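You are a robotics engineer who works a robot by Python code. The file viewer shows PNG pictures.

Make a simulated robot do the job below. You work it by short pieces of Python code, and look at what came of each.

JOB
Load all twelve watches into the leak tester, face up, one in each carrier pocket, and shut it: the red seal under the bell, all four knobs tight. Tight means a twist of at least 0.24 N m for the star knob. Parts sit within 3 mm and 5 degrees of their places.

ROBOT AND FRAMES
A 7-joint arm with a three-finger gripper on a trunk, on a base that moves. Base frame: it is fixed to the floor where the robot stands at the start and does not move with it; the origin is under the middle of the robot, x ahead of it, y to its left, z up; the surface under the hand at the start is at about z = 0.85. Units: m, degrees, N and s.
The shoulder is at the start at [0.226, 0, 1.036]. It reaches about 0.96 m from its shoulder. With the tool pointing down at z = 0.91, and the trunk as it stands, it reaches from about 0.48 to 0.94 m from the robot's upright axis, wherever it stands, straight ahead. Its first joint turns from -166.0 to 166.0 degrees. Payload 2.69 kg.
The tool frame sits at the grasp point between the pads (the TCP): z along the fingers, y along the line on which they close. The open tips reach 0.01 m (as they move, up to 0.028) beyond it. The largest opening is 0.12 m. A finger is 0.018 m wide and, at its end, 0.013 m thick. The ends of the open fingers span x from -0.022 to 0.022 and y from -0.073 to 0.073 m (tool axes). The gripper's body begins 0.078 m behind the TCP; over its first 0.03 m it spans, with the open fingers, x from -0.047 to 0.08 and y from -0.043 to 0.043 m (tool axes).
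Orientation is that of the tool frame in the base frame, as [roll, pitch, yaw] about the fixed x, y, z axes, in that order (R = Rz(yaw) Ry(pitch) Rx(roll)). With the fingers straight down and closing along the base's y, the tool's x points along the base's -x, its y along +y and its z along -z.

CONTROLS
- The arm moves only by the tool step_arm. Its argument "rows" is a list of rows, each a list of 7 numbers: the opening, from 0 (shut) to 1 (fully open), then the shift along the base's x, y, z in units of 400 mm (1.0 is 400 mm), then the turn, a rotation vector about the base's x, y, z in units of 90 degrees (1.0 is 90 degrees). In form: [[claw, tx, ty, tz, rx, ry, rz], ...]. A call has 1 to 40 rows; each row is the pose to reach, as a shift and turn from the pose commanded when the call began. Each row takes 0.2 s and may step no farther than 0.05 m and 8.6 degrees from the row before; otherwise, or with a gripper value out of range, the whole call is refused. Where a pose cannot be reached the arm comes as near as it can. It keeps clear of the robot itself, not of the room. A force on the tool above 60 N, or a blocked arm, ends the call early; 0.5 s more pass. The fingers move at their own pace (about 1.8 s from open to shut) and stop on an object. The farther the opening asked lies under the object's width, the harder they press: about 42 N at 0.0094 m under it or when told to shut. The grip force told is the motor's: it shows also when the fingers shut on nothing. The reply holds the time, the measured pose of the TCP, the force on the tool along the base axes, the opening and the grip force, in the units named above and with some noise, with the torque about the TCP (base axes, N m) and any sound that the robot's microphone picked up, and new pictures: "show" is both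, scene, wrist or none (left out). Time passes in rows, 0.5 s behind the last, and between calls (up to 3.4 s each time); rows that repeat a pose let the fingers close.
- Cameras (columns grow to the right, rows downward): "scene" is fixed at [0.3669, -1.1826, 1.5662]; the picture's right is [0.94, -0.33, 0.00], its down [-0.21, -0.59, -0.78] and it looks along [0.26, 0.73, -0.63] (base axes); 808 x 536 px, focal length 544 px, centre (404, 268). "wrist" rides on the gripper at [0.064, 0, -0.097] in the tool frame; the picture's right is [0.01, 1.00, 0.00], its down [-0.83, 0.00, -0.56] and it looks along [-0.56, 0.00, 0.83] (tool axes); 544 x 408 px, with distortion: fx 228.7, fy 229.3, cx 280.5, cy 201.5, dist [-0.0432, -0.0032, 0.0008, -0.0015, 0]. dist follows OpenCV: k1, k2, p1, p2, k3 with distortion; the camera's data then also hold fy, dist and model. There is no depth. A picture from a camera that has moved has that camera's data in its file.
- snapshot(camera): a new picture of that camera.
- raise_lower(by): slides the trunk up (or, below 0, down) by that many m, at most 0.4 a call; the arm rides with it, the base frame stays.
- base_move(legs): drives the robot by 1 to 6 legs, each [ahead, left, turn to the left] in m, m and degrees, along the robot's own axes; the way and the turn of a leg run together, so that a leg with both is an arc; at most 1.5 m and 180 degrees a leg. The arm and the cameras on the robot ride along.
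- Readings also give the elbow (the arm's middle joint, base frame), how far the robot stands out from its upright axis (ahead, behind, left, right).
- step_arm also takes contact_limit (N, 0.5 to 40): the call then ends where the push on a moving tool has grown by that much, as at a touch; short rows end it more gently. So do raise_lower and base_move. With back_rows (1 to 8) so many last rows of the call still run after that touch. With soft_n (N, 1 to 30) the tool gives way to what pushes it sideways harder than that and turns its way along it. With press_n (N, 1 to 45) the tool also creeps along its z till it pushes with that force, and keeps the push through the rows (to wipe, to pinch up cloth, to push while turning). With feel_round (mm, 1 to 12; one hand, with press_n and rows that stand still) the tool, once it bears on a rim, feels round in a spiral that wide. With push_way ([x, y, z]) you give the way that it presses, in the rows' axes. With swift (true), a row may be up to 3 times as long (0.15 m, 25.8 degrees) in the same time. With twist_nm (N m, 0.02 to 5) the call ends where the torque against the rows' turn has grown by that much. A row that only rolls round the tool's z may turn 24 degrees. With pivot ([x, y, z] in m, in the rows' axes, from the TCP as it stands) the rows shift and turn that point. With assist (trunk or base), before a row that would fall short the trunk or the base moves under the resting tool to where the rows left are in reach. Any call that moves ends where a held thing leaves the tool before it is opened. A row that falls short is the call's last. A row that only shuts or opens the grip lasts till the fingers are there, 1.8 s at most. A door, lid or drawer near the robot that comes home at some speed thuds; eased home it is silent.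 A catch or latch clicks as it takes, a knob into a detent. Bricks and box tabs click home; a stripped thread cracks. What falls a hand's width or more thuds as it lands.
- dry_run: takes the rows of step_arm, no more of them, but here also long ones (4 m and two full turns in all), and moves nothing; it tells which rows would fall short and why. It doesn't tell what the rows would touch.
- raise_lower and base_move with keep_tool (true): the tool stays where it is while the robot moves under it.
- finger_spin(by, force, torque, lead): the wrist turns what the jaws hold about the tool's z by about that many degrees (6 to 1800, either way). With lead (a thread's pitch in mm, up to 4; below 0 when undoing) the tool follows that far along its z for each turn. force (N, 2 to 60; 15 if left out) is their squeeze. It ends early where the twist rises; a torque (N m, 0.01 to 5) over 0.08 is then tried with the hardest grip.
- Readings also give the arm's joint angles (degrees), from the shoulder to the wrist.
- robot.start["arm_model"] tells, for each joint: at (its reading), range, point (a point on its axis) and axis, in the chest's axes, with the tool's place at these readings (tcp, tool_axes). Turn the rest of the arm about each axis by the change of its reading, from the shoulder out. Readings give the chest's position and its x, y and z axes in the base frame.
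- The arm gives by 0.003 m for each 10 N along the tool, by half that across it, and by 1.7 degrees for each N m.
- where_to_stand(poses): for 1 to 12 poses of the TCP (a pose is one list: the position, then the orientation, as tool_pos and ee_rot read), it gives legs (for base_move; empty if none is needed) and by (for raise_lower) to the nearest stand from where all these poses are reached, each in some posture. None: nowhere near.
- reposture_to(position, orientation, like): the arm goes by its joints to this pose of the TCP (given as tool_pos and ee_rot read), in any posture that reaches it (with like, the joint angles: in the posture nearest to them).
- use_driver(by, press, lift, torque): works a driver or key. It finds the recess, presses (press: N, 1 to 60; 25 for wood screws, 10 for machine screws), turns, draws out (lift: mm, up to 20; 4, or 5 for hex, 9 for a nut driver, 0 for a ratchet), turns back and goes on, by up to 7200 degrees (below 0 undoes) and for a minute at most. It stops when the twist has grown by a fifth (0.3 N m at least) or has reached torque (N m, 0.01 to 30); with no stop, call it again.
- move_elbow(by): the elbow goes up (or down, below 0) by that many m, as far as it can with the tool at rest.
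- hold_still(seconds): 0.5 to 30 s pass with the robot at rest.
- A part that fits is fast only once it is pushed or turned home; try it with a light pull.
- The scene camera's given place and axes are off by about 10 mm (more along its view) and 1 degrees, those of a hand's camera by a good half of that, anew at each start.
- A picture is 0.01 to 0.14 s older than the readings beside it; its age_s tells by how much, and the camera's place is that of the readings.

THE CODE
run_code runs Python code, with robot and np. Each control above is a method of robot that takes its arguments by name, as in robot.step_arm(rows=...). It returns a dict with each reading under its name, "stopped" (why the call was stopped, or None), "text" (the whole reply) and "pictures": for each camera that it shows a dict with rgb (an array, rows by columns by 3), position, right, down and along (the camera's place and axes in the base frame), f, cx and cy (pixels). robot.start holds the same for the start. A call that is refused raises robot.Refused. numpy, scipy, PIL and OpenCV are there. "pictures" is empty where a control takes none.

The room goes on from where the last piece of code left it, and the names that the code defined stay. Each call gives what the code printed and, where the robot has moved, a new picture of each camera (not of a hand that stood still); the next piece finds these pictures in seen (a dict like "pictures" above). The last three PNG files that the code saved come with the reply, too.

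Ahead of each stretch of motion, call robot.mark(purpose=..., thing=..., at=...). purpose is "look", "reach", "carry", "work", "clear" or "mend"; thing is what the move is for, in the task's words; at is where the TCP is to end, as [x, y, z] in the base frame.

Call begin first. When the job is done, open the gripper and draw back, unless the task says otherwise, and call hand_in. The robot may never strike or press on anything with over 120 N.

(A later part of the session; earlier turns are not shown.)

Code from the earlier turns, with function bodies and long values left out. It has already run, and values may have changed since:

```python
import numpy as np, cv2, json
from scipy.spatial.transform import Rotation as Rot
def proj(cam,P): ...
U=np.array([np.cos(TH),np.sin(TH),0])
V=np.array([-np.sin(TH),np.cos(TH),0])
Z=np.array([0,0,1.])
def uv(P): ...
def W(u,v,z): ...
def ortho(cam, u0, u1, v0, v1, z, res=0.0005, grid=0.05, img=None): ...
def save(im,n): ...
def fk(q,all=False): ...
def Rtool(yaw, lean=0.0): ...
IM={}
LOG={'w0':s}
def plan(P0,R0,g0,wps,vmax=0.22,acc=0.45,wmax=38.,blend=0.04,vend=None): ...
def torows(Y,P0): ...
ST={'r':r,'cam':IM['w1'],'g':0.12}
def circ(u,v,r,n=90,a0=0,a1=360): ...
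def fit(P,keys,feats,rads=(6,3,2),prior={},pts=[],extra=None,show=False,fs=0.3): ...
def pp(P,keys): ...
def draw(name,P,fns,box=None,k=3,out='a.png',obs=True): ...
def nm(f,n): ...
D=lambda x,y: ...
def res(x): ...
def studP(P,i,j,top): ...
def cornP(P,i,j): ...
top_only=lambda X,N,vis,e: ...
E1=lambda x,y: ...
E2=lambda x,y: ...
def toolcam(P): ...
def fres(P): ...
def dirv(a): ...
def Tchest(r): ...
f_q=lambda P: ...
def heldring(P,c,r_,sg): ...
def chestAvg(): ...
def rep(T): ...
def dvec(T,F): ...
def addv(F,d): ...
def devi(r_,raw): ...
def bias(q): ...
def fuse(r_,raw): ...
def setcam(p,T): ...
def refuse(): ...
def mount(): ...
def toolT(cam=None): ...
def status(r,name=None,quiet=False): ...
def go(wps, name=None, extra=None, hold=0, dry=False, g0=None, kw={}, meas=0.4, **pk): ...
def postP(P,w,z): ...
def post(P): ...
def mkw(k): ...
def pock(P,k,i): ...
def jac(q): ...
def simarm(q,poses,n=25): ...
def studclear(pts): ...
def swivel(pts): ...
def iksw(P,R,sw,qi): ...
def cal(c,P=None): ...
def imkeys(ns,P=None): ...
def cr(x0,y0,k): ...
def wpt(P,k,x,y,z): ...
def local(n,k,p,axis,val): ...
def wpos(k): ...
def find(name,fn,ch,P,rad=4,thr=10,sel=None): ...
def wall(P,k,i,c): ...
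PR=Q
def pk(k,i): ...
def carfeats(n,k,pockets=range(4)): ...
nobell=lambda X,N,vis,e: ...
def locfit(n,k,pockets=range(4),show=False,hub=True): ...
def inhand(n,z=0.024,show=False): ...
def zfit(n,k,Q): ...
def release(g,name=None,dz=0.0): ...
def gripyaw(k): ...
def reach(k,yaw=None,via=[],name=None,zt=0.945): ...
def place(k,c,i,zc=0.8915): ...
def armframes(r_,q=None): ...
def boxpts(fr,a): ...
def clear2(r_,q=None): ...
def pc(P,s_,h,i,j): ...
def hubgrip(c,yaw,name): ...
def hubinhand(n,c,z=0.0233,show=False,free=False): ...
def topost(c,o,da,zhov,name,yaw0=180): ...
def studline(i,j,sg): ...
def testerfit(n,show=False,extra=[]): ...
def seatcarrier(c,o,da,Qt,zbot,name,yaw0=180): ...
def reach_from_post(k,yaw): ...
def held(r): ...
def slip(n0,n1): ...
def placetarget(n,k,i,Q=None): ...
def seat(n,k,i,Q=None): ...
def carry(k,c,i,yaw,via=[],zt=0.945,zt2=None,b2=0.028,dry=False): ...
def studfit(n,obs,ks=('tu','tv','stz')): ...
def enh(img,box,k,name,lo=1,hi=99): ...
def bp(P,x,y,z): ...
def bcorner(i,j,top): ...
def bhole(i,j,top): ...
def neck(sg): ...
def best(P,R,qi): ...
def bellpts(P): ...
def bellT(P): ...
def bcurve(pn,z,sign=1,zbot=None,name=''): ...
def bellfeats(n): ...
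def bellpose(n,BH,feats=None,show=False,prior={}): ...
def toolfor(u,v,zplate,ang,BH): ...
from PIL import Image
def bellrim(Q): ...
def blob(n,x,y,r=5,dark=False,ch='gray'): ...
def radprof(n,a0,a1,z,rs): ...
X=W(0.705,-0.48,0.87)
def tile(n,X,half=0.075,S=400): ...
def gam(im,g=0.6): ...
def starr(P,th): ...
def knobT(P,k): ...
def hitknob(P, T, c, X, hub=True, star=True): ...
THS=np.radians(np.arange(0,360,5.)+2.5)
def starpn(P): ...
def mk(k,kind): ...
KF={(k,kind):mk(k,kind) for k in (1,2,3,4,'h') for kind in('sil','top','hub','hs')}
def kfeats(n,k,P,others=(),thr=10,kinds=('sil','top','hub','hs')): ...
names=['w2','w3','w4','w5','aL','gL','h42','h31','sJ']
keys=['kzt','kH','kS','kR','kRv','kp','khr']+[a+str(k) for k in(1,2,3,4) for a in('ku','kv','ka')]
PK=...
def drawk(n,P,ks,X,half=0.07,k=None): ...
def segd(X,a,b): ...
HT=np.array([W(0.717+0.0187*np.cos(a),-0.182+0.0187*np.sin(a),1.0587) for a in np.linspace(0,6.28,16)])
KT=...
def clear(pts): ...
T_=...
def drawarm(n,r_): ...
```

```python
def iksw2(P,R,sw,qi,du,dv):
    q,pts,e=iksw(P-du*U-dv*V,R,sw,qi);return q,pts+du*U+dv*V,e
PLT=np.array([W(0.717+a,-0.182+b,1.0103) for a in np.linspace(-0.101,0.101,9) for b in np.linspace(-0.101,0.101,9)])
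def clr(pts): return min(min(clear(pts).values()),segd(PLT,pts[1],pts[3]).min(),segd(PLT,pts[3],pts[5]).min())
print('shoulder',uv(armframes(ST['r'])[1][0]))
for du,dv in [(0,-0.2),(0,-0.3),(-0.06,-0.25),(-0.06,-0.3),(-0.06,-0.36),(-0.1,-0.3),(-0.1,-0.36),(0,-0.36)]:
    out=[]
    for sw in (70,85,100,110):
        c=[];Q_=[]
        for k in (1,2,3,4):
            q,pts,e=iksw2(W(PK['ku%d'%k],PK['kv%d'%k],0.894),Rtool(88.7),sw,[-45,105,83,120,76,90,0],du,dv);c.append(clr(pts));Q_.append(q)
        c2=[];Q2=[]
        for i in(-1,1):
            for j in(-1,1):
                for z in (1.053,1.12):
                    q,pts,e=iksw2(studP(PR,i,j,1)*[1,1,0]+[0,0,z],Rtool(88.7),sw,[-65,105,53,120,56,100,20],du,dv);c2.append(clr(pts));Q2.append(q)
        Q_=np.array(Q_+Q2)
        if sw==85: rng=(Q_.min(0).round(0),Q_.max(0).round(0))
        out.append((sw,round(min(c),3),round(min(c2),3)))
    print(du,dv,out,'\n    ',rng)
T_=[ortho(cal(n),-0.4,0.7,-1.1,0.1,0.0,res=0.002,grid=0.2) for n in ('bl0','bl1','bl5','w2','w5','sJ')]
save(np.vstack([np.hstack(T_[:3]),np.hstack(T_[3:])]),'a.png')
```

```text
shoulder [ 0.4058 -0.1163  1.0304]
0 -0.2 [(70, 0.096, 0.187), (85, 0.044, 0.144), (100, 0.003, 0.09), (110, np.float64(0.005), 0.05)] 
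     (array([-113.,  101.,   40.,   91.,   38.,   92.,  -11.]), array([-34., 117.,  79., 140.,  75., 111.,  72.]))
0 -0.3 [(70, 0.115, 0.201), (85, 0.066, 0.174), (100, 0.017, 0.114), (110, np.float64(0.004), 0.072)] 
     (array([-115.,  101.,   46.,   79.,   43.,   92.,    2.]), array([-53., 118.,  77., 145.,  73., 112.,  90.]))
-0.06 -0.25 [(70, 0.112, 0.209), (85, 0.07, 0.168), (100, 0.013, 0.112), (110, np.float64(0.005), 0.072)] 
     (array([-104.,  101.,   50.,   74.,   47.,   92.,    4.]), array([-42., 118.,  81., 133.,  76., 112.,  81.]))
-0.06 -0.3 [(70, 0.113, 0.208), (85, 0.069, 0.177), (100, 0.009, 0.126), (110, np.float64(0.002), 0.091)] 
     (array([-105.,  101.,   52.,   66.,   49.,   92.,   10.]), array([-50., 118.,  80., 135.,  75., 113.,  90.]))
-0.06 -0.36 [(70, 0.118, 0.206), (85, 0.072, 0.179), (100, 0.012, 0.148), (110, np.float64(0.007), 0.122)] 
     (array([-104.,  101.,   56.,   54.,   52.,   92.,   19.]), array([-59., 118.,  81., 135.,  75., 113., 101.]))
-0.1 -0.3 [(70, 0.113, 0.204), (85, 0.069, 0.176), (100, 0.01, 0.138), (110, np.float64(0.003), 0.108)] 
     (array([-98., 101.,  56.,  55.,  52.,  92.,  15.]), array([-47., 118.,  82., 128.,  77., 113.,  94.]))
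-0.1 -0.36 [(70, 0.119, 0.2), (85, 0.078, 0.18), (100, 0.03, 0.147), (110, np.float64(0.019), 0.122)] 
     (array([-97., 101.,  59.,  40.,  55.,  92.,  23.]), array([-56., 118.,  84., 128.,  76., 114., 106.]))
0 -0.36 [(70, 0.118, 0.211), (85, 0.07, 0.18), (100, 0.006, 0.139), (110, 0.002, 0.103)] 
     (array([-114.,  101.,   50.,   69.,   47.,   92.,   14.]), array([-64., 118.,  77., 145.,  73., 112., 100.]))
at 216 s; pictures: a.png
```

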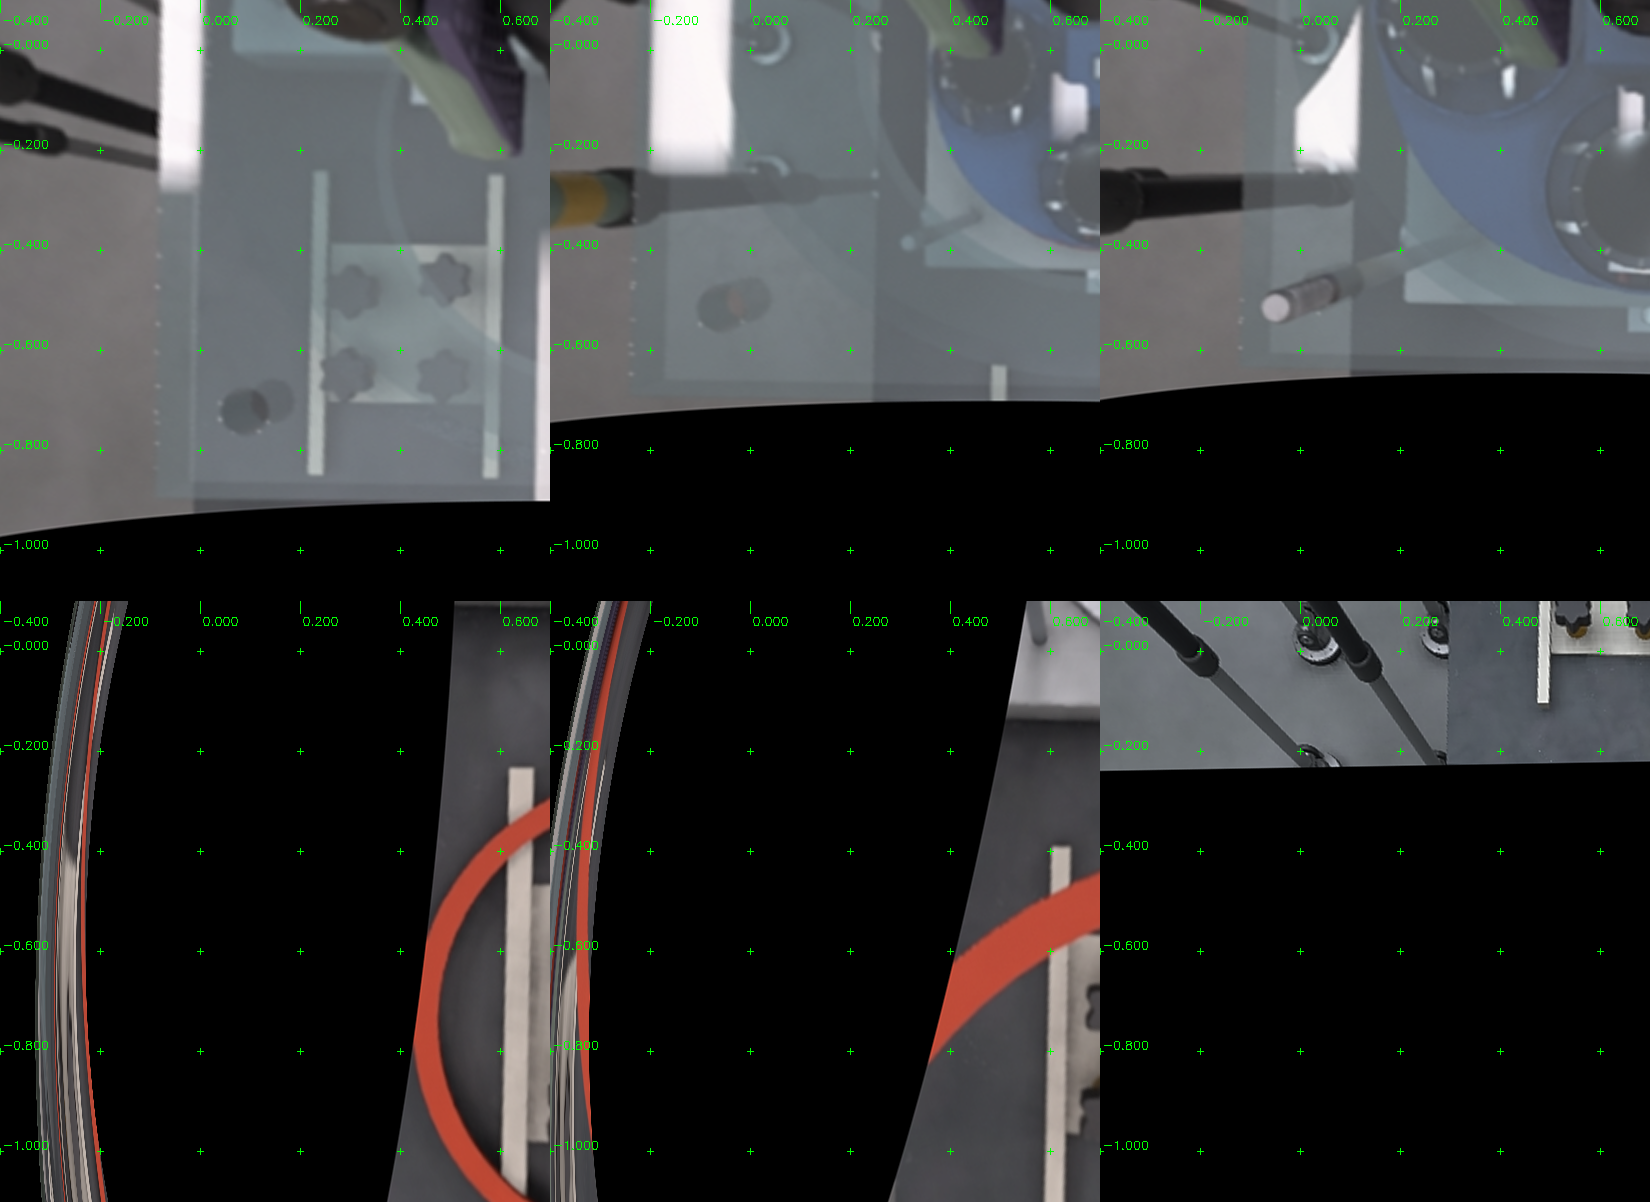

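```python
fr=armframes(ST['r']);L1=np.linalg.norm(fr[3][0]-fr[1][0]);L2=np.linalg.norm(fr[5][0]-fr[3][0]);print(L1,L2)
def elb(S_,W_,sw):
    d=np.linalg.norm(W_-S_);a=(W_-S_)/d;x=(L1**2-L2**2+d*d)/(2*d);h=np.sqrt(max(L1**2-x*x,0));up=Z-a*a[2];up/=np.linalg.norm(up);lf=np.cross(up,a)
    return S_+a*x+h*(np.cos(np.radians(sw))*up+np.sin(np.radians(sw))*lf)
def cl2(S_,W_,sw):
    E=elb(S_,W_,sw);return clr([0,S_,0,E,0,W_])
print('sv\\su',[0.2,0.25,0.3,0.35,0.4])
for sv in (-0.3,-0.4,-0.45,-0.5,-0.55,-0.6):
    row=[]
    for su in (0.2,0.25,0.3,0.35,0.4):
        S_=W(su,sv,1.034)
        c=[min(cl2(S_,W(PK['ku%d'%k],PK['kv%d'%k],1.129),sw) for k in(1,2,3,4)) for sw in(85,100)]
        far=np.linalg.norm(studP(PR,1,1,1)*[1,1,0]+[0,0,1.09+0.2354]-S_)
        row.append('%.3f/%.3f r%.2f'%(c[0],c[1],far))
    print(sv,row)
for n,r_ in LOG.items():
    if 'joint angles' in r_:
        T_,pts=fk(r_['joint angles'],True);print(n,'%.0f'%swivel(pts),np.round(r_['joint angles'][:6]).astype(int),end=' | ')
```

```text
0.3617708445010787 0.3617149103305326
sv\su [0.2, 0.25, 0.3, 0.35, 0.4]
-0.3 ['0.071/0.034 r0.70', '0.067/0.016 r0.65', '0.067/0.016 r0.61', '0.054/0.010 r0.57', '0.046/0.001 r0.53']
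-0.4 ['0.081/0.049 r0.73', '0.074/0.029 r0.69', '0.069/0.012 r0.65', '0.070/0.012 r0.61', '0.064/0.014 r0.58']
-0.45 ['0.091/0.063 r0.75', '0.081/0.045 r0.71', '0.074/0.022 r0.68', '0.070/0.008 r0.64', '0.071/0.011 r0.61']
-0.5 ['0.104/0.081 r0.78', '0.093/0.063 r0.74', '0.086/0.046 r0.70', '0.077/0.024 r0.67', '0.072/0.008 r0.64']
-0.55 ['0.118/0.100 r0.80', '0.109/0.084 r0.77', '0.101/0.071 r0.73', '0.095/0.056 r0.70', '0.087/0.038 r0.67']
-0.6 ['0.134/0.119 r0.83', '0.125/0.106 r0.80', '0.118/0.095 r0.76', '0.113/0.086 r0.73', '0.111/0.078 r0.70']
w0 85 [-65 121  62  88  56 115] | w1 85 [-65 121  62  88  56 115] | w2 80 [-18 111  74 112  65  96] | w3 83 [-22 103  81 120  74  91] | w4 82 [-22 102  84 120  76  90] | w5 83 [-22 115  63 106  58 106] | w6 87 [-73 101  72 132  70  96] | w7 87 [-73 101  73 132  71  96] | w8 87 [-73 101  73 132  71  96] | a41 76 [-75 110  85 108  70  88] | g41 77 [-75 107  88 109  73  85] | h41 76 [-30 108  92  91  73  88] | p41 76 [-30 106  93  91  74  87] | p41b 76 [-30 106  93  92  74  87] | r41 76 [-30 106  93  92  74  87] | last 66 [-29 114 100  91  66  80] | g42 81 [-79 103  87 103  76  90] | h42 74 [-30 108  96  79  71  87] | p42 75 [-30 106  96  79  73  87] | r42 75 [-30 106  96  79  73  87] | g31 88 [-84  98  80 122  78  94] | h31 74 [-16 107  98  72  71  88] | p31 74 [-16 106  98  73  72  87] | r31 74 [-16 106  98  73  72  87] | g32 87 [-90  99  82 115  78  94] | h32 80 [-15 103  94  58  77  93] | p32 80 [-15 102  95  58  77  92] | r32 80 [-15 102  95  58  77  92] | gW 79 [-23 104  93  77  76  90] | lW 79 [-23 106  92  76  75  92] | hW 82 [-59 109  65 130  59  96] | pW 81 [-59 107  70 134  64  92] | rW 82 [-60 107  70 134  64  92] | g33 89 [-92  97  82 106  80  96] | h33 87 [-63 100  86  74  82  96] | p33 87 [-64  99  87  75  82  95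] | r33 87 [-64  98  87  75  82  95] | g13 87 [-116   99   79  126   76   94] | h13 75 [-53 106  97  68  72  90] | p13 75 [-53 106  98  68  73  89] | r13 75 [-53 106  98  68  73  89] | g23 82 [-104  103   83  119   75   90] | h23 80 [-49 102  96  44  77  95] | p23 80 [-49 101  96  45  78  94] | r23 80 [-49 101  96  45  78  94] | g43 85 [-82 101  86  94  79  93] | h43 85 [-37 100  93  32  82  97] | p43 85 [-38  99  93  33  83  96] | r43 85 [-38  99  93  33  83  96] | gY 84 [-53 100  91  59  81  95] | hY 78 [-61 114  62 127  54  96] | pY 78 [-61 112  66 131  58  92] | rY 78 [-61 112  67 131  58  92] | g12 88 [-114   98   76  135   74   95] | h12 73 [-35 108  98  71  70  88] | p12 73 [-35 107  99  72  71  87] | r12 73 [-35 107  99  72  71  87] | g22 83 [-102  103   80  128   74   90] | h22 79 [-44 104  94  67  76  92] | p22 79 [-44 103  94  68  76  91] | r22 79 [-44 103  94  68  76  91] | g21 89 [-95  97  76 133  75  95] | h21 83 [-49 102  88  86  78  93] | p21 83 [-49 102  89  86  78  92] | r21 83 [-49 102  89  86  78  92] | g11 90 [-107   96   72  144   72   96] | h11 91 [-29  98  85  49  87  99] | p11 91 [-29  97  86  50  88  98] | r11 91 [-29  97  86  50  88  98] | gB 91 [-40  97  84  70  86  98] | hB 84 [-58 111  58 124  54 102] | pB 85 [-58 108  61 128  57 100] | rB 85 [-58 108  61 128  57 100] | aL 79 [  0 115  88  59  64  95] | gL 79 [ -2 112  89  65  66  90] | lL 79 [ -1 114  88  62  65  93] | uL 88 [-15 122  67  68  60 110] | bl1 101 [-53 113  41 103  45 115] | bl2 97 [-57 110  46 112  47 108] | bl3 97 [-59 105  50 120  50 104] | bl4 97 [-60 102  52 124  54 102] | bl5 93 [-62 105  53 124  52  99] |
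at 216 s; pictures: none, as the robot has not moved
```

```python
OB=np.vstack([HT,KT[1,1],KT[1,-1],KT[-1,1],PLT,studP(PR,-1,-1,1)[None]])
def clo(S_,E,W_): return segd(OB,S_,E).min(),segd(OB,E,W_).min()
for su,sv in [(0.405,-0.5),(0.405,-0.53),(0.405,-0.56),(0.405,-0.59),(0.37,-0.53),(0.37,-0.56)]:
    S_=W(su,sv,1.034);print(su,sv,'far r %.3f'%np.linalg.norm(studP(PR,1,1,1)*[1,1,0]+[0,0,1.09+0.2354]-S_))
    for k in(1,2,3,4):
        W_=W(PK['ku%d'%k],PK['kv%d'%k],1.129)
        print('   ',k,[(sw,round(min(clo(S_,elb(S_,W_,sw),W_)),3)) for sw in(80,90,100,110)],uv(elb(S_,W_,90)).round(3))
T_=[gam(cv2.resize(IM[n]['rgb'],(816,612)),0.8) for n in ('h42','h31','h32','aL')]
save(np.vstack([np.hstack(T_[:2]),np.hstack(T_[2:])]),'a.png')
T_=[gam(ortho(cal(n),-0.4,0.7,-1.2,0.0,0.0,res=0.002,grid=0.2),0.8) for n in ('h42','h31','h32','aL','gL','h41')]
save(np.vstack([np.hstack(T_[:3]),np.hstack(T_[3:])]),'b.png')
```

```text
0.405 -0.5 far r 0.632
    1 [(80, np.float64(0.132)), (90, np.float64(0.105)), (100, np.float64(0.075)), (110, np.float64(0.045))] [ 0.476 -0.148  1.082]
    2 [(80, np.float64(0.113)), (90, np.float64(0.081)), (100, np.float64(0.049)), (110, np.float64(0.018))] [ 0.513 -0.158  1.082]
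    3 [(80, np.float64(0.126)), (90, np.float64(0.088)), (100, np.float64(0.05)), (110, np.float64(0.014))] [ 0.541 -0.168  1.082]
    4 [(80, np.float64(0.111)), (90, np.float64(0.07)), (100, np.float64(0.028)), (110, np.float64(0.008))] [ 0.573 -0.183  1.082]
0.405 -0.53 far r 0.652
    1 [(80, np.float64(0.141)), (90, np.float64(0.115)), (100, np.float64(0.087)), (110, np.float64(0.061))] [ 0.443 -0.173  1.082]
    2 [(80, np.float64(0.121)), (90, np.float64(0.091)), (100, np.float64(0.062)), (110, np.float64(0.029))] [ 0.487 -0.181  1.082]
    3 [(80, np.float64(0.14)), (90, np.float64(0.104)), (100, np.float64(0.068)), (110, np.float64(0.037))] [ 0.503 -0.185  1.082]
    4 [(80, np.float64(0.12)), (90, np.float64(0.081)), (100, np.float64(0.044)), (110, np.float64(0.005))] [ 0.543 -0.199  1.082]
0.405 -0.56 far r 0.672
    1 [(80, np.float64(0.151)), (90, np.float64(0.127)), (100, np.float64(0.102)), (110, np.float64(0.08))] [ 0.412 -0.201  1.082]
    2 [(80, np.float64(0.131)), (90, np.float64(0.102)), (100, np.float64(0.071)), (110, np.float64(0.043))] [ 0.463 -0.206  1.082]
    3 [(80, np.float64(0.153)), (90, np.float64(0.12)), (100, np.float64(0.088)), (110, np.float64(0.064))] [ 0.467 -0.207  1.082]
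    4 [(80, np.float64(0.133)), (90, np.float64(0.095)), (100, np.float64(0.056)), (110, np.float64(0.028))] [ 0.515 -0.219  1.082]
0.405 -0.59 far r 0.693
    1 [(80, np.float64(0.16)), (90, np.float64(0.139)), (100, np.float64(0.117)), (110, np.float64(0.098))] [ 0.387 -0.232  1.082]
    2 [(80, np.float64(0.139)), (90, np.float64(0.111)), (100, np.float64(0.083)), (110, np.float64(0.06))] [ 0.441 -0.233  1.082]
    3 [(80, np.float64(0.168)), (90, np.float64(0.139)), (100, np.float64(0.111)), (110, np.float64(0.09))] [ 0.434 -0.233  1.082]
    4 [(80, np.float64(0.144)), (90, np.float64(0.108)), (100, np.float64(0.074)), (110, np.float64(0.053))] [ 0.488 -0.241  1.082]
0.37 -0.53 far r 0.674
    1 [(80, np.float64(0.142)), (90, np.float64(0.117)), (100, np.float64(0.091)), (110, np.float64(0.067))] [ 0.437 -0.178  1.082]
    2 [(80, np.float64(0.123)), (90, np.float64(0.095)), (100, np.float64(0.065)), (110, np.float64(0.035))] [ 0.479 -0.188  1.082]
    3 [(80, np.float64(0.143)), (90, np.float64(0.11)), (100, np.float64(0.076)), (110, np.float64(0.051))] [ 0.49  -0.192  1.082]
    4 [(80, np.float64(0.125)), (90, np.float64(0.088)), (100, np.float64(0.051)), (110, np.float64(0.02))] [ 0.529 -0.209  1.082]
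0.37 -0.56 far r 0.693
    1 [(80, np.float64(0.151)), (90, np.float64(0.128)), (100, np.float64(0.104)), (110, np.float64(0.084))] [ 0.41  -0.204  1.082]
    2 [(80, np.float64(0.132)), (90, np.float64(0.104)), (100, np.float64(0.075)), (110, np.float64(0.05))] [ 0.457 -0.212  1.082]
    3 [(80, np.float64(0.155)), (90, np.float64(0.125)), (100, np.float64(0.095)), (110, np.float64(0.074))] [ 0.459 -0.213  1.082]
    4 [(80, np.float64(0.136)), (90, np.float64(0.1)), (100, np.float64(0.065)), (110, np.float64(0.042))] [ 0.504 -0.227  1.082]
at 216 s; pictures: a.png, b.png
```

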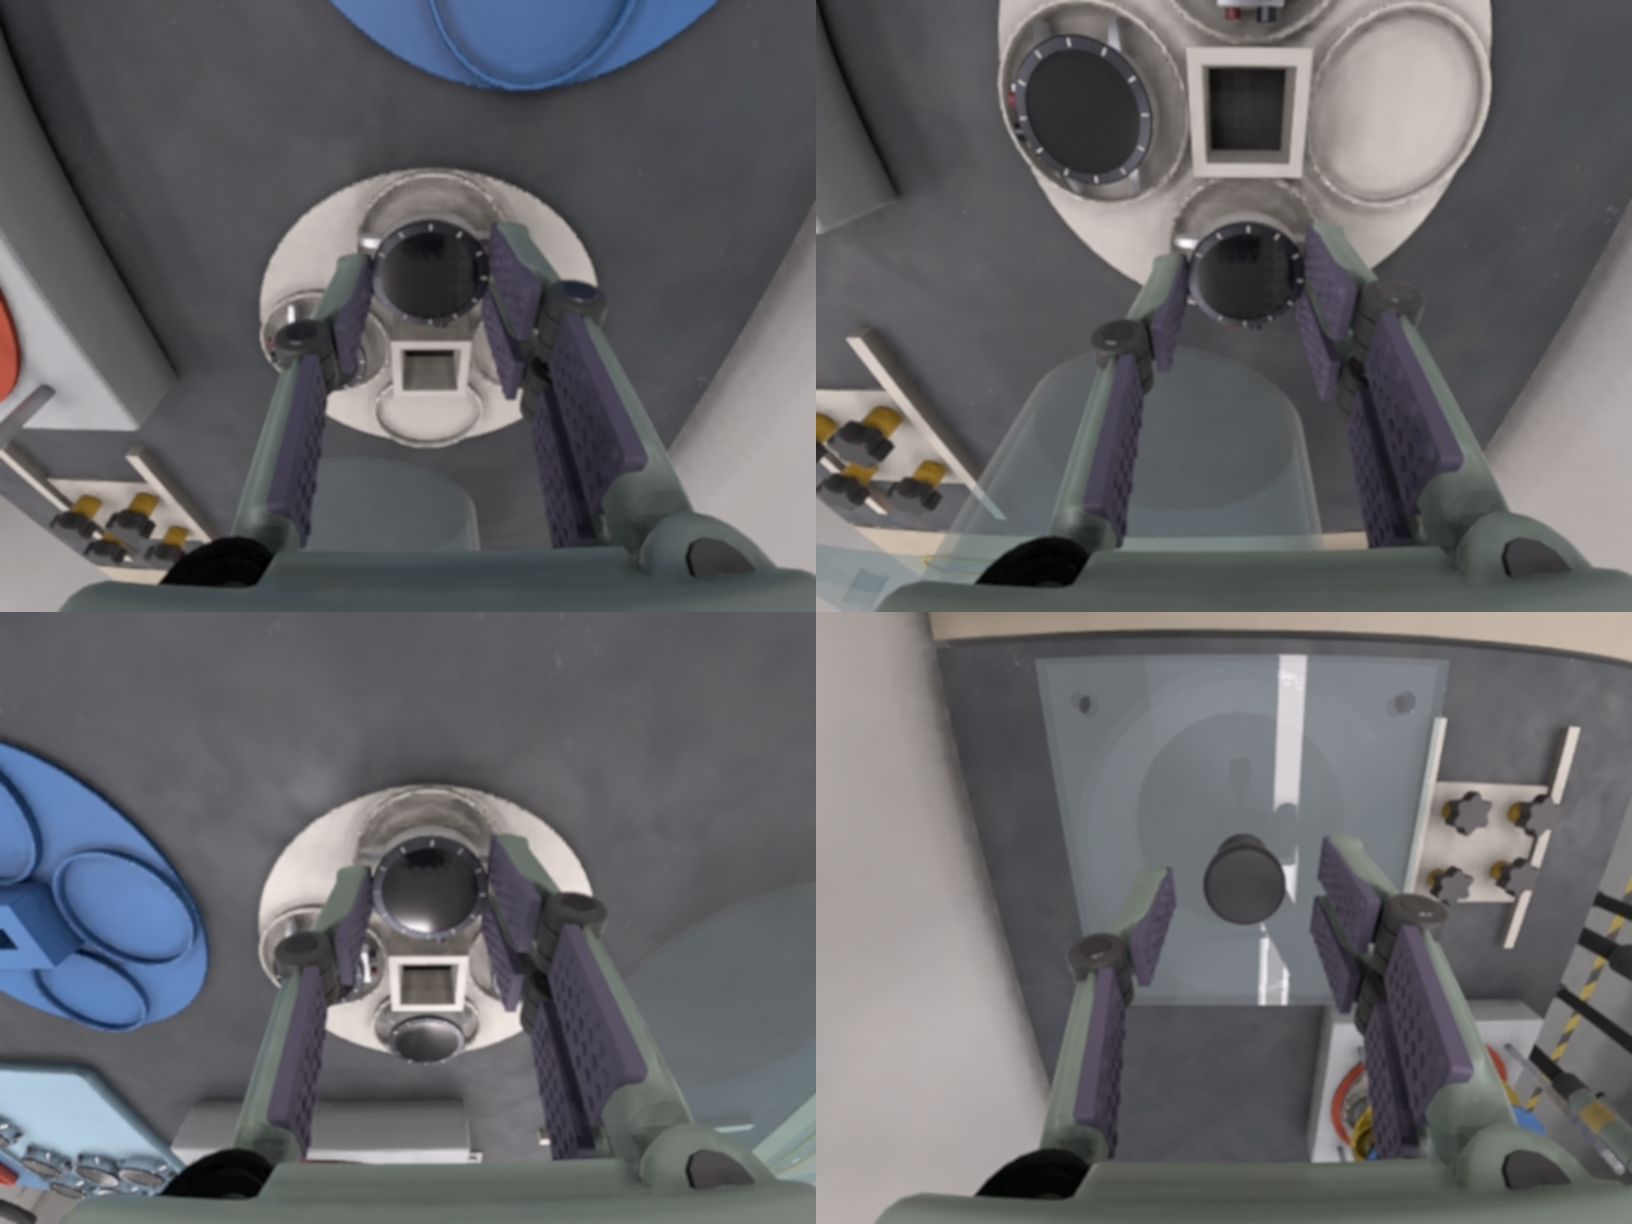

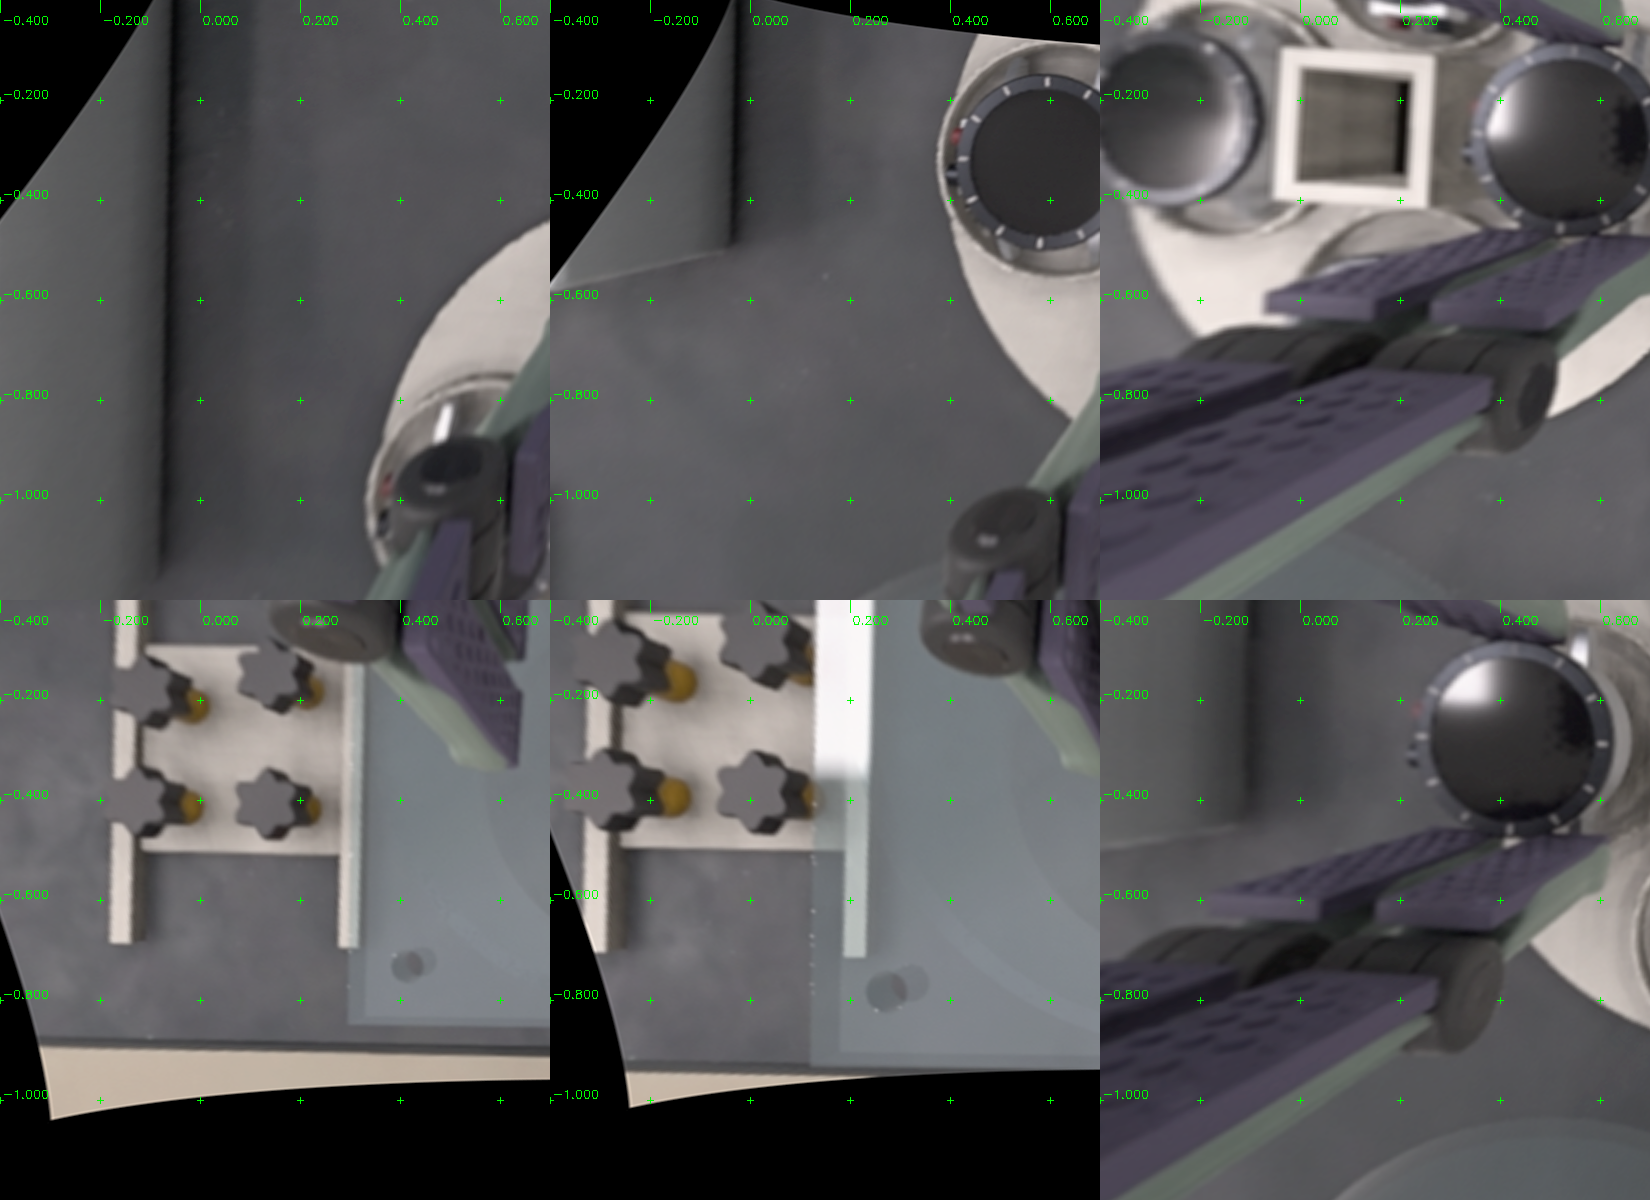

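```python
T_=[gam(ortho(cal(n),0.1,1.1,-1.5,-0.2,0.85,res=0.002,grid=0.1),0.8) for n in ('w2','w3','w4','w5','h42','h31')]
save(np.vstack([np.hstack(T_[:3]),np.hstack(T_[3:])]),'a.png')
T_=[gam(cv2.resize(IM[n]['rgb'],(816,612)),0.8) for n in ('w0','w2','w4','w5')]
save(np.vstack([np.hstack(T_[:2]),np.hstack(T_[2:])]),'b.png')
```

```text
at 216 s; pictures: a.png, b.png
```

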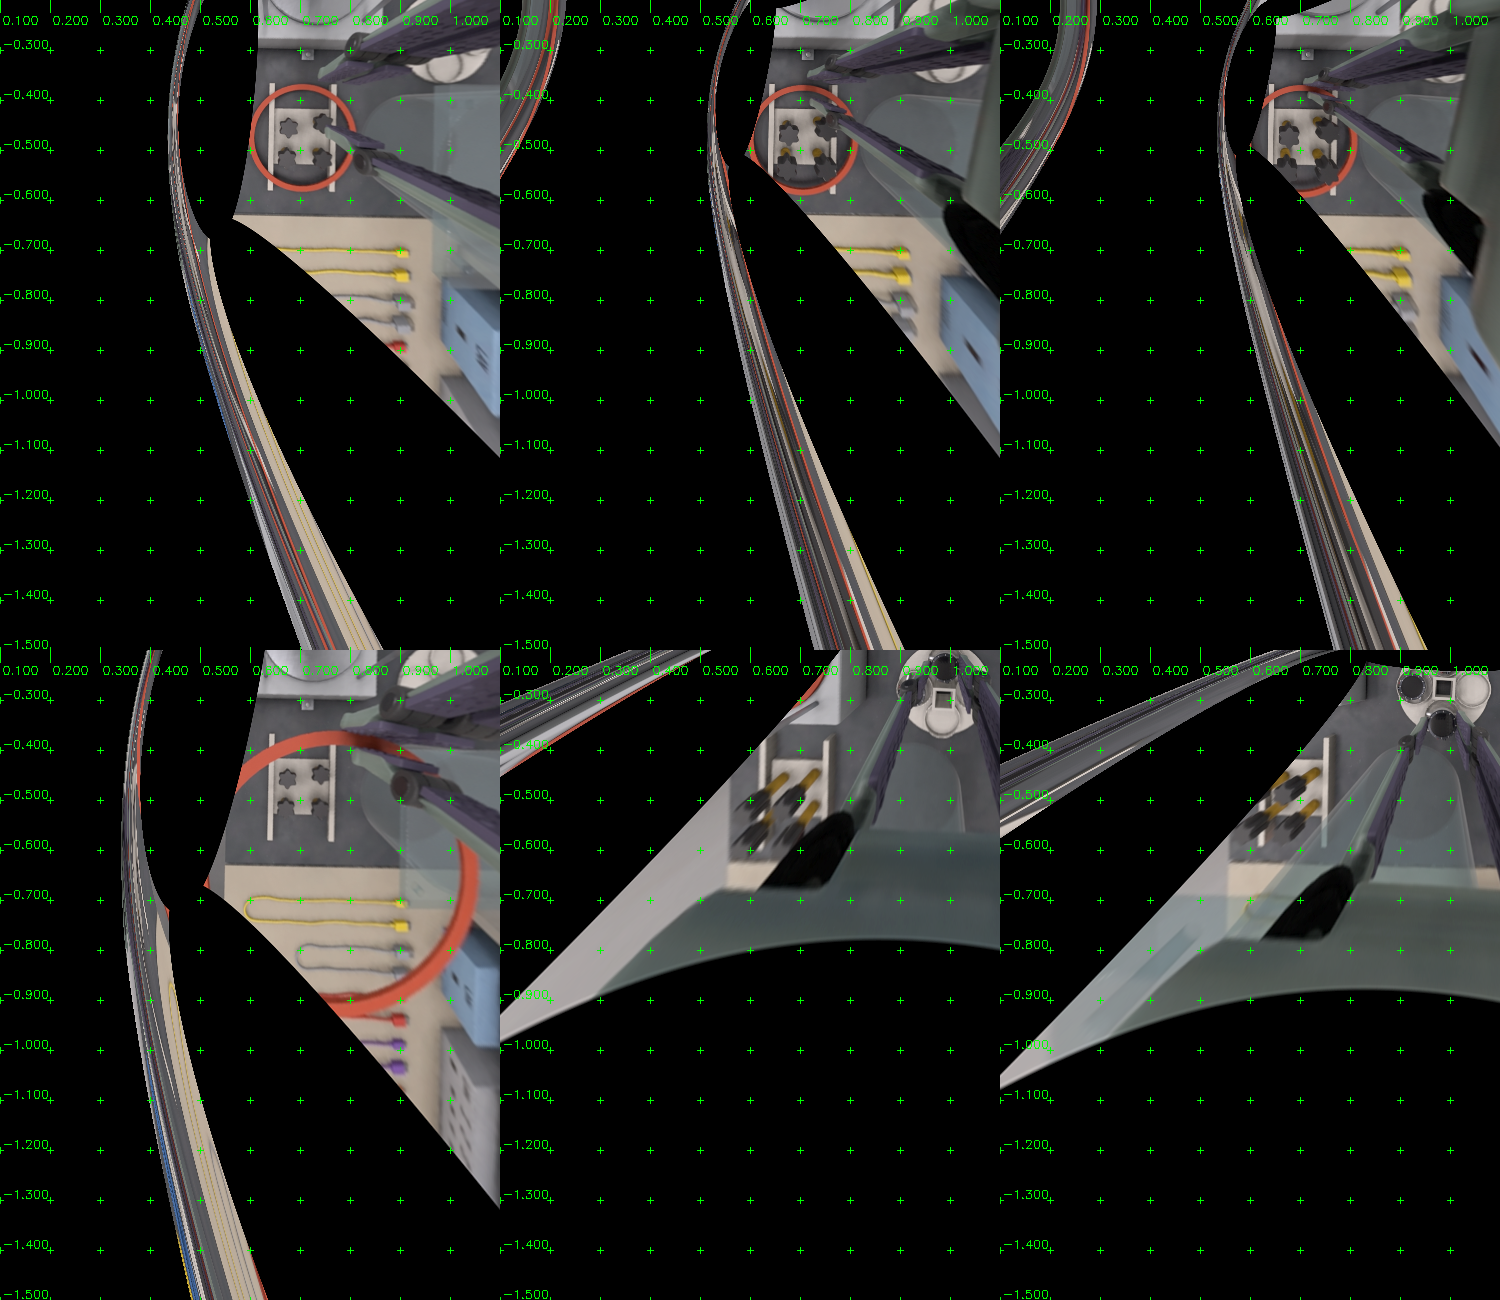

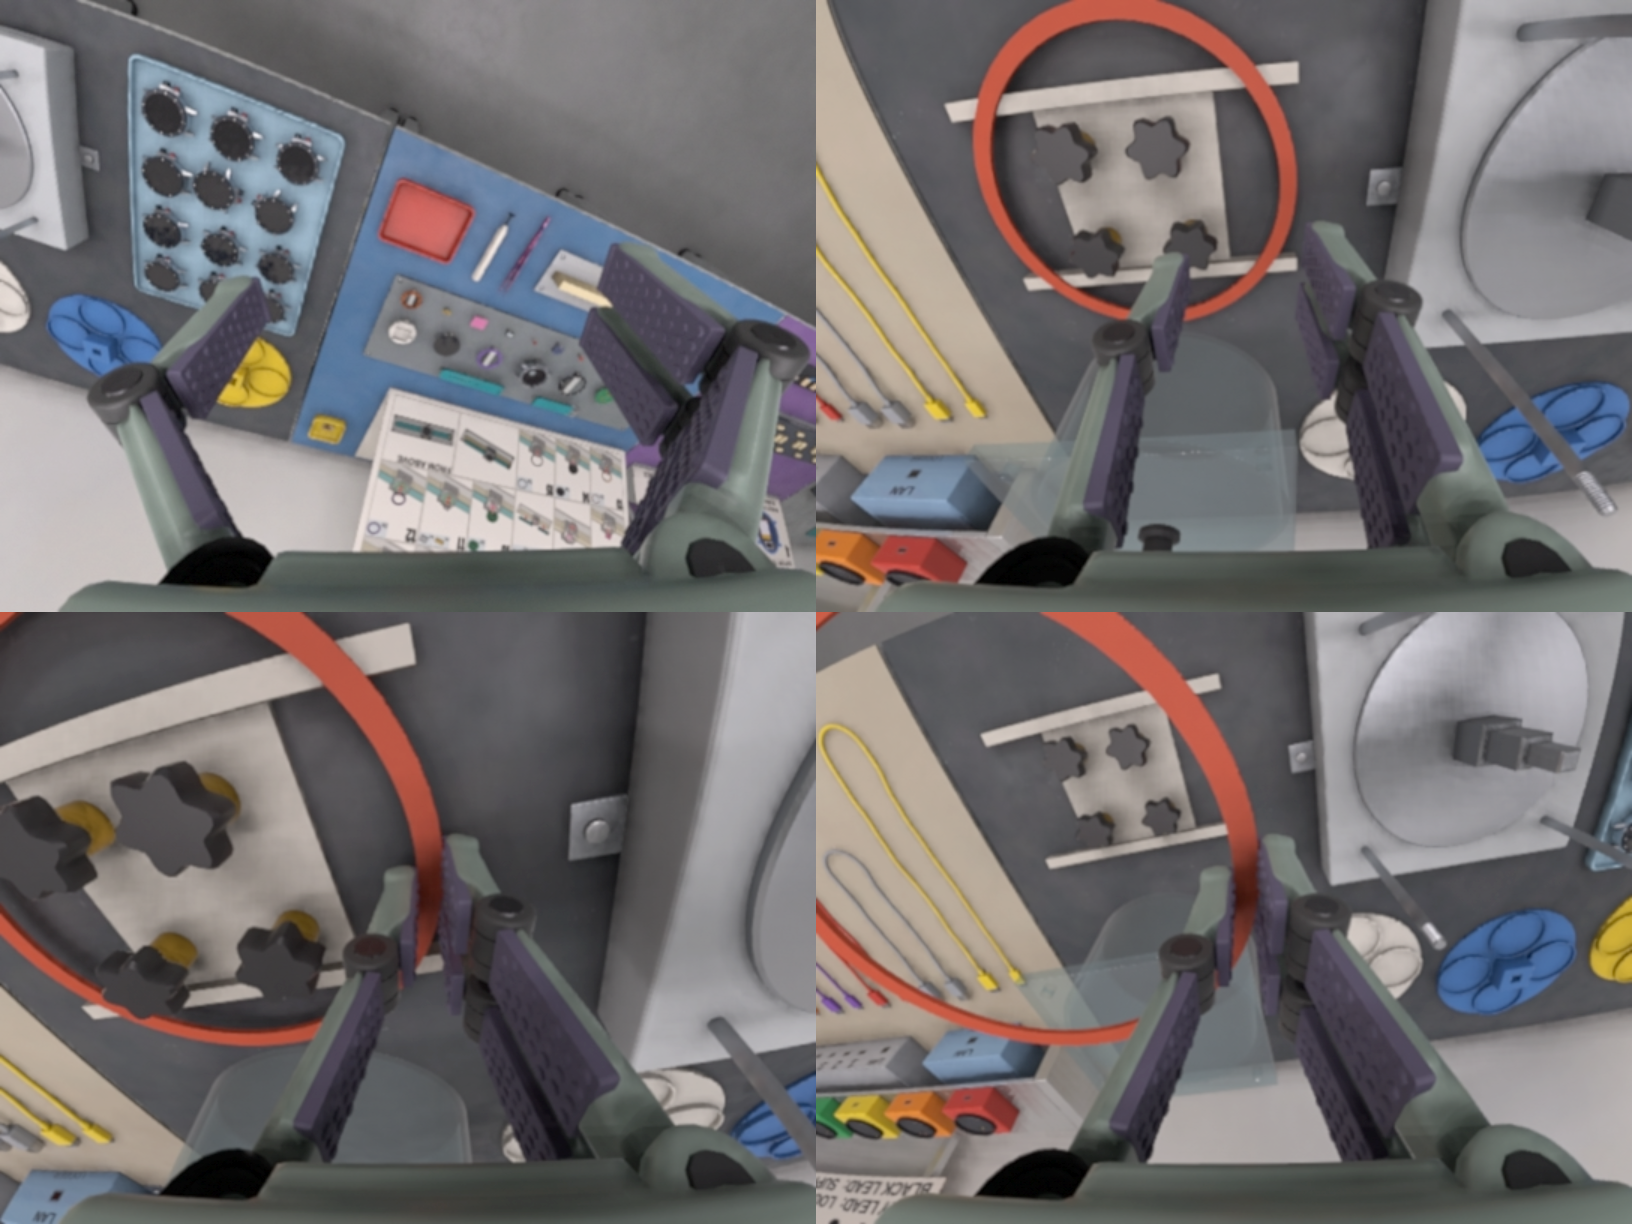

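```python
T=toolT();P1=W(0.722,-0.186,1.105)
robot.mark(purpose='clear',thing='bell',at=[float(x) for x in P1])
ST['C']=T.copy()
Y=plan(T[:3,3],T[:3,:3],0.047,[(T[:3,3]+[0,0,0.03],Rtool(88.7,-6),None),(P1,Rtool(88.7),0.047)],vmax=0.12,acc=0.25,blend=0.02)
rows=[[0.047/0.12,0,0,0,0,0,0]]+torows(Y,T[:3,3])
print(np.round(Rtool(88.7,-11)-T[:3,:3],3))
r=robot.step_arm(rows=rows);ST['g']=0.047;ST['C']=addv(T,np.r_[Y[-1,:3]-T[:3,3],Y[-1,3:6]]);status(r,'rL')
print('swivel',swivel(fk(r['joint angles'],True)[1]))
Image.fromarray(IM['rL']['rgb']).resize((1632,1224),Image.LANCZOS).save('b.png')
```

```text
[[ 0.003 -0.001 -0.005]
 [-0.001 -0.002 -0.001]
 [ 0.003  0.005  0.   ]]
t=218.8 uvz [ 0.7219 -0.1861  1.1009] yaw 88.64 tilt [ 0.18 -0.06] gap 0.0474 grip 0.1 F [0.2 0.8 0.5] Tq [-0.01  0.07 -0.01]
   q [-56.2, 115.9, 53.3, 115.2, 49.3, 107.4, 17.4] elbow [0.602 0.131 1.208] cz 1.0304 err [-0.1 -0.1 -4.1] [-0.06 -0.18 -0.06] dev [ 0.2  0.4 -0.2] stop: None
swivel 83.6070414943791
at 219 s; pictures: scene, wrist, b.png
```

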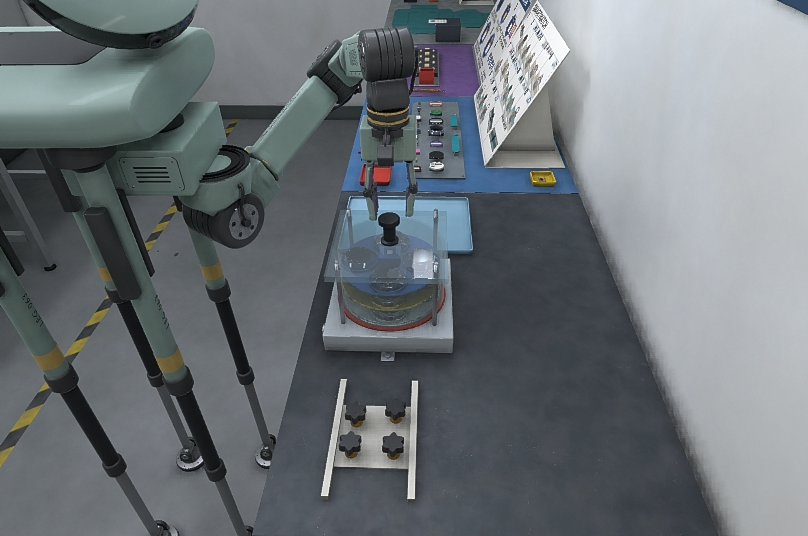

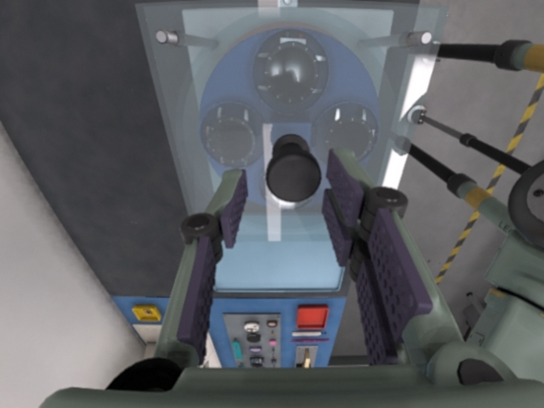

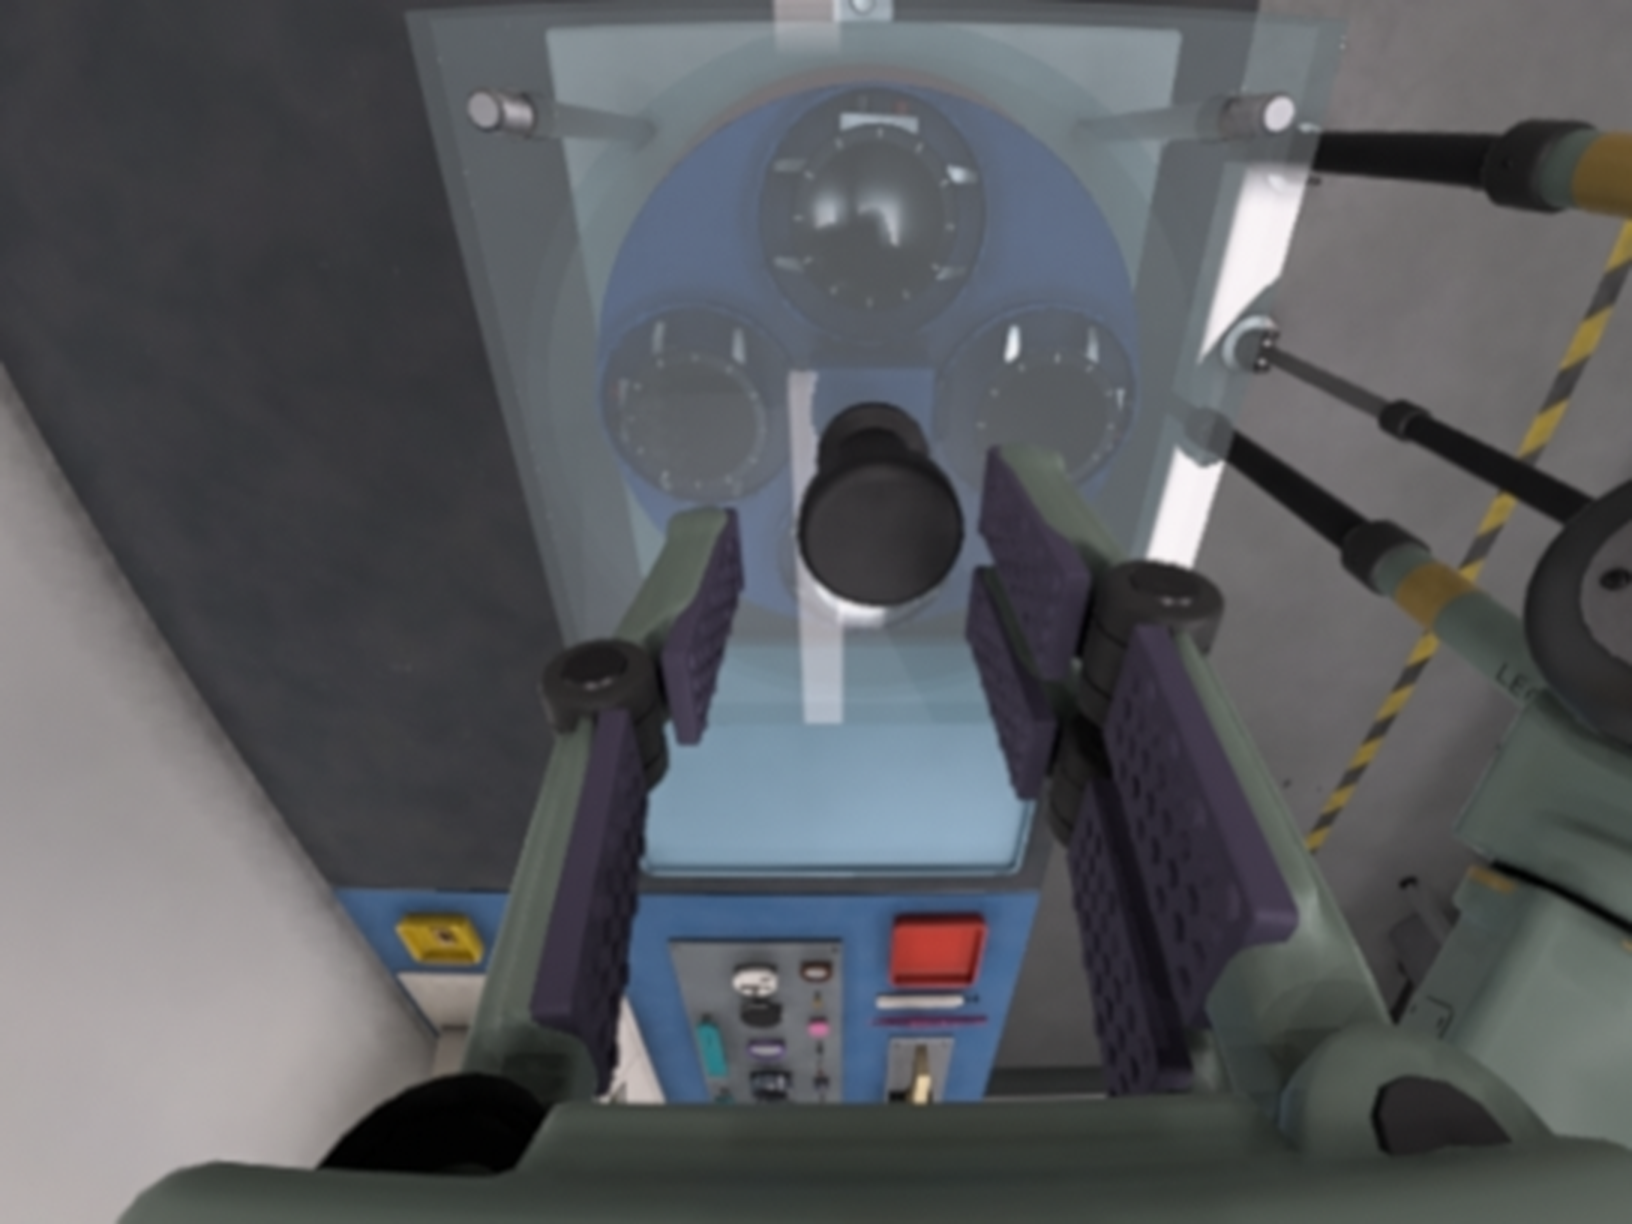

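```python
robot.mark(purpose='reach',thing='star knob',at=[float(x) for x in W(PK['ku4'],PK['kv4'],0.894)])
r=robot.base_move(legs=[[0.0,-0.32,0.0]]);status(r,'bm1');print(r['robot x, y, heading'] if 'robot x, y, heading' in r else r['text'])
if not r['stopped']:
    sh=uv(armframes(r)[1][0]);print('shoulder',sh)
    r=robot.base_move(legs=[[0.0,float(-0.571-sh[1]),0.0]],keep_tool=True);status(r,'bm2');print('shoulder',uv(armframes(r)[1][0]),r['text'])
ST['C']=toolT().copy()
print('swivel',swivel(fk(r['joint angles'],True)[1]))
```

```text
t=221.7 uvz [ 0.7245 -0.502   1.1011] yaw 88.70 tilt [0.19 0.01] gap 0.0474 grip 0.0 F [ 0.3 -0.7  0.8] Tq [ 0.02 -0.02  0.  ]
   q [-56.1, 115.9, 53.3, 115.2, 49.3, 107.4, 17.4] elbow [ 0.606 -0.184  1.206] cz 1.0306 err [   2.5 -316.    -3.9] [ 0.01 -0.19 -0.  ] dev [ 0.3 -0.8 -0.1] stop: None
[0.013, -0.4684, -20.6]
shoulder [ 0.4081 -0.4323  1.0306]
t=225.1 uvz [ 0.7224 -0.499   1.1005] yaw 88.76 tilt [ 0.16 -0.11] gap 0.0474 grip 0.2 F [-0.2  0.2  0.1] Tq [ 0.01 -0.02  0.  ]
   q [-74.0, 107.7, 49.2, 115.3, 53.2, 115.5, 35.1] elbow [ 0.524 -0.253  1.164] cz 1.0301 err [   0.4 -313.    -4.5] [-0.11 -0.16  0.06] dev [ 2.4 -1.3 -0.2] stop: None
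shoulder [ 0.4065 -0.5684  1.0301] clock: 225.1
tool_pos: [0.4975, -0.7257, 1.1007]
ee_rot: [-179.8, -0.1, -112.3]
force: [-0.1, 0.3, 0.1]
torque: [0.0, -0.02, 0.0]
finger_gap: 0.0474
grasp_force: 0.2
joint angles: [-74.0, 107.7, 49.2, 115.3, 53.2, 115.5, 35.1]
elbow: [0.3982, -0.4236, 1.1645]
trunk travel left (down, up): [-0.607, 0.006]
robot x, y, heading: [-0.0351, -0.598, -20.4]
stands out: [0.592, 0.306, 0.384, 0.306]
chest position: [0.0822, -0.6412, 1.0301]
chest axes: [[0.9363, -0.3511, 0.0], [0.3511, 0.9363, -0.0002], [0.0001, 0.0002, 1.0]]
swivel 96.02885210553002
at 225 s; pictures: scene, wrist
```

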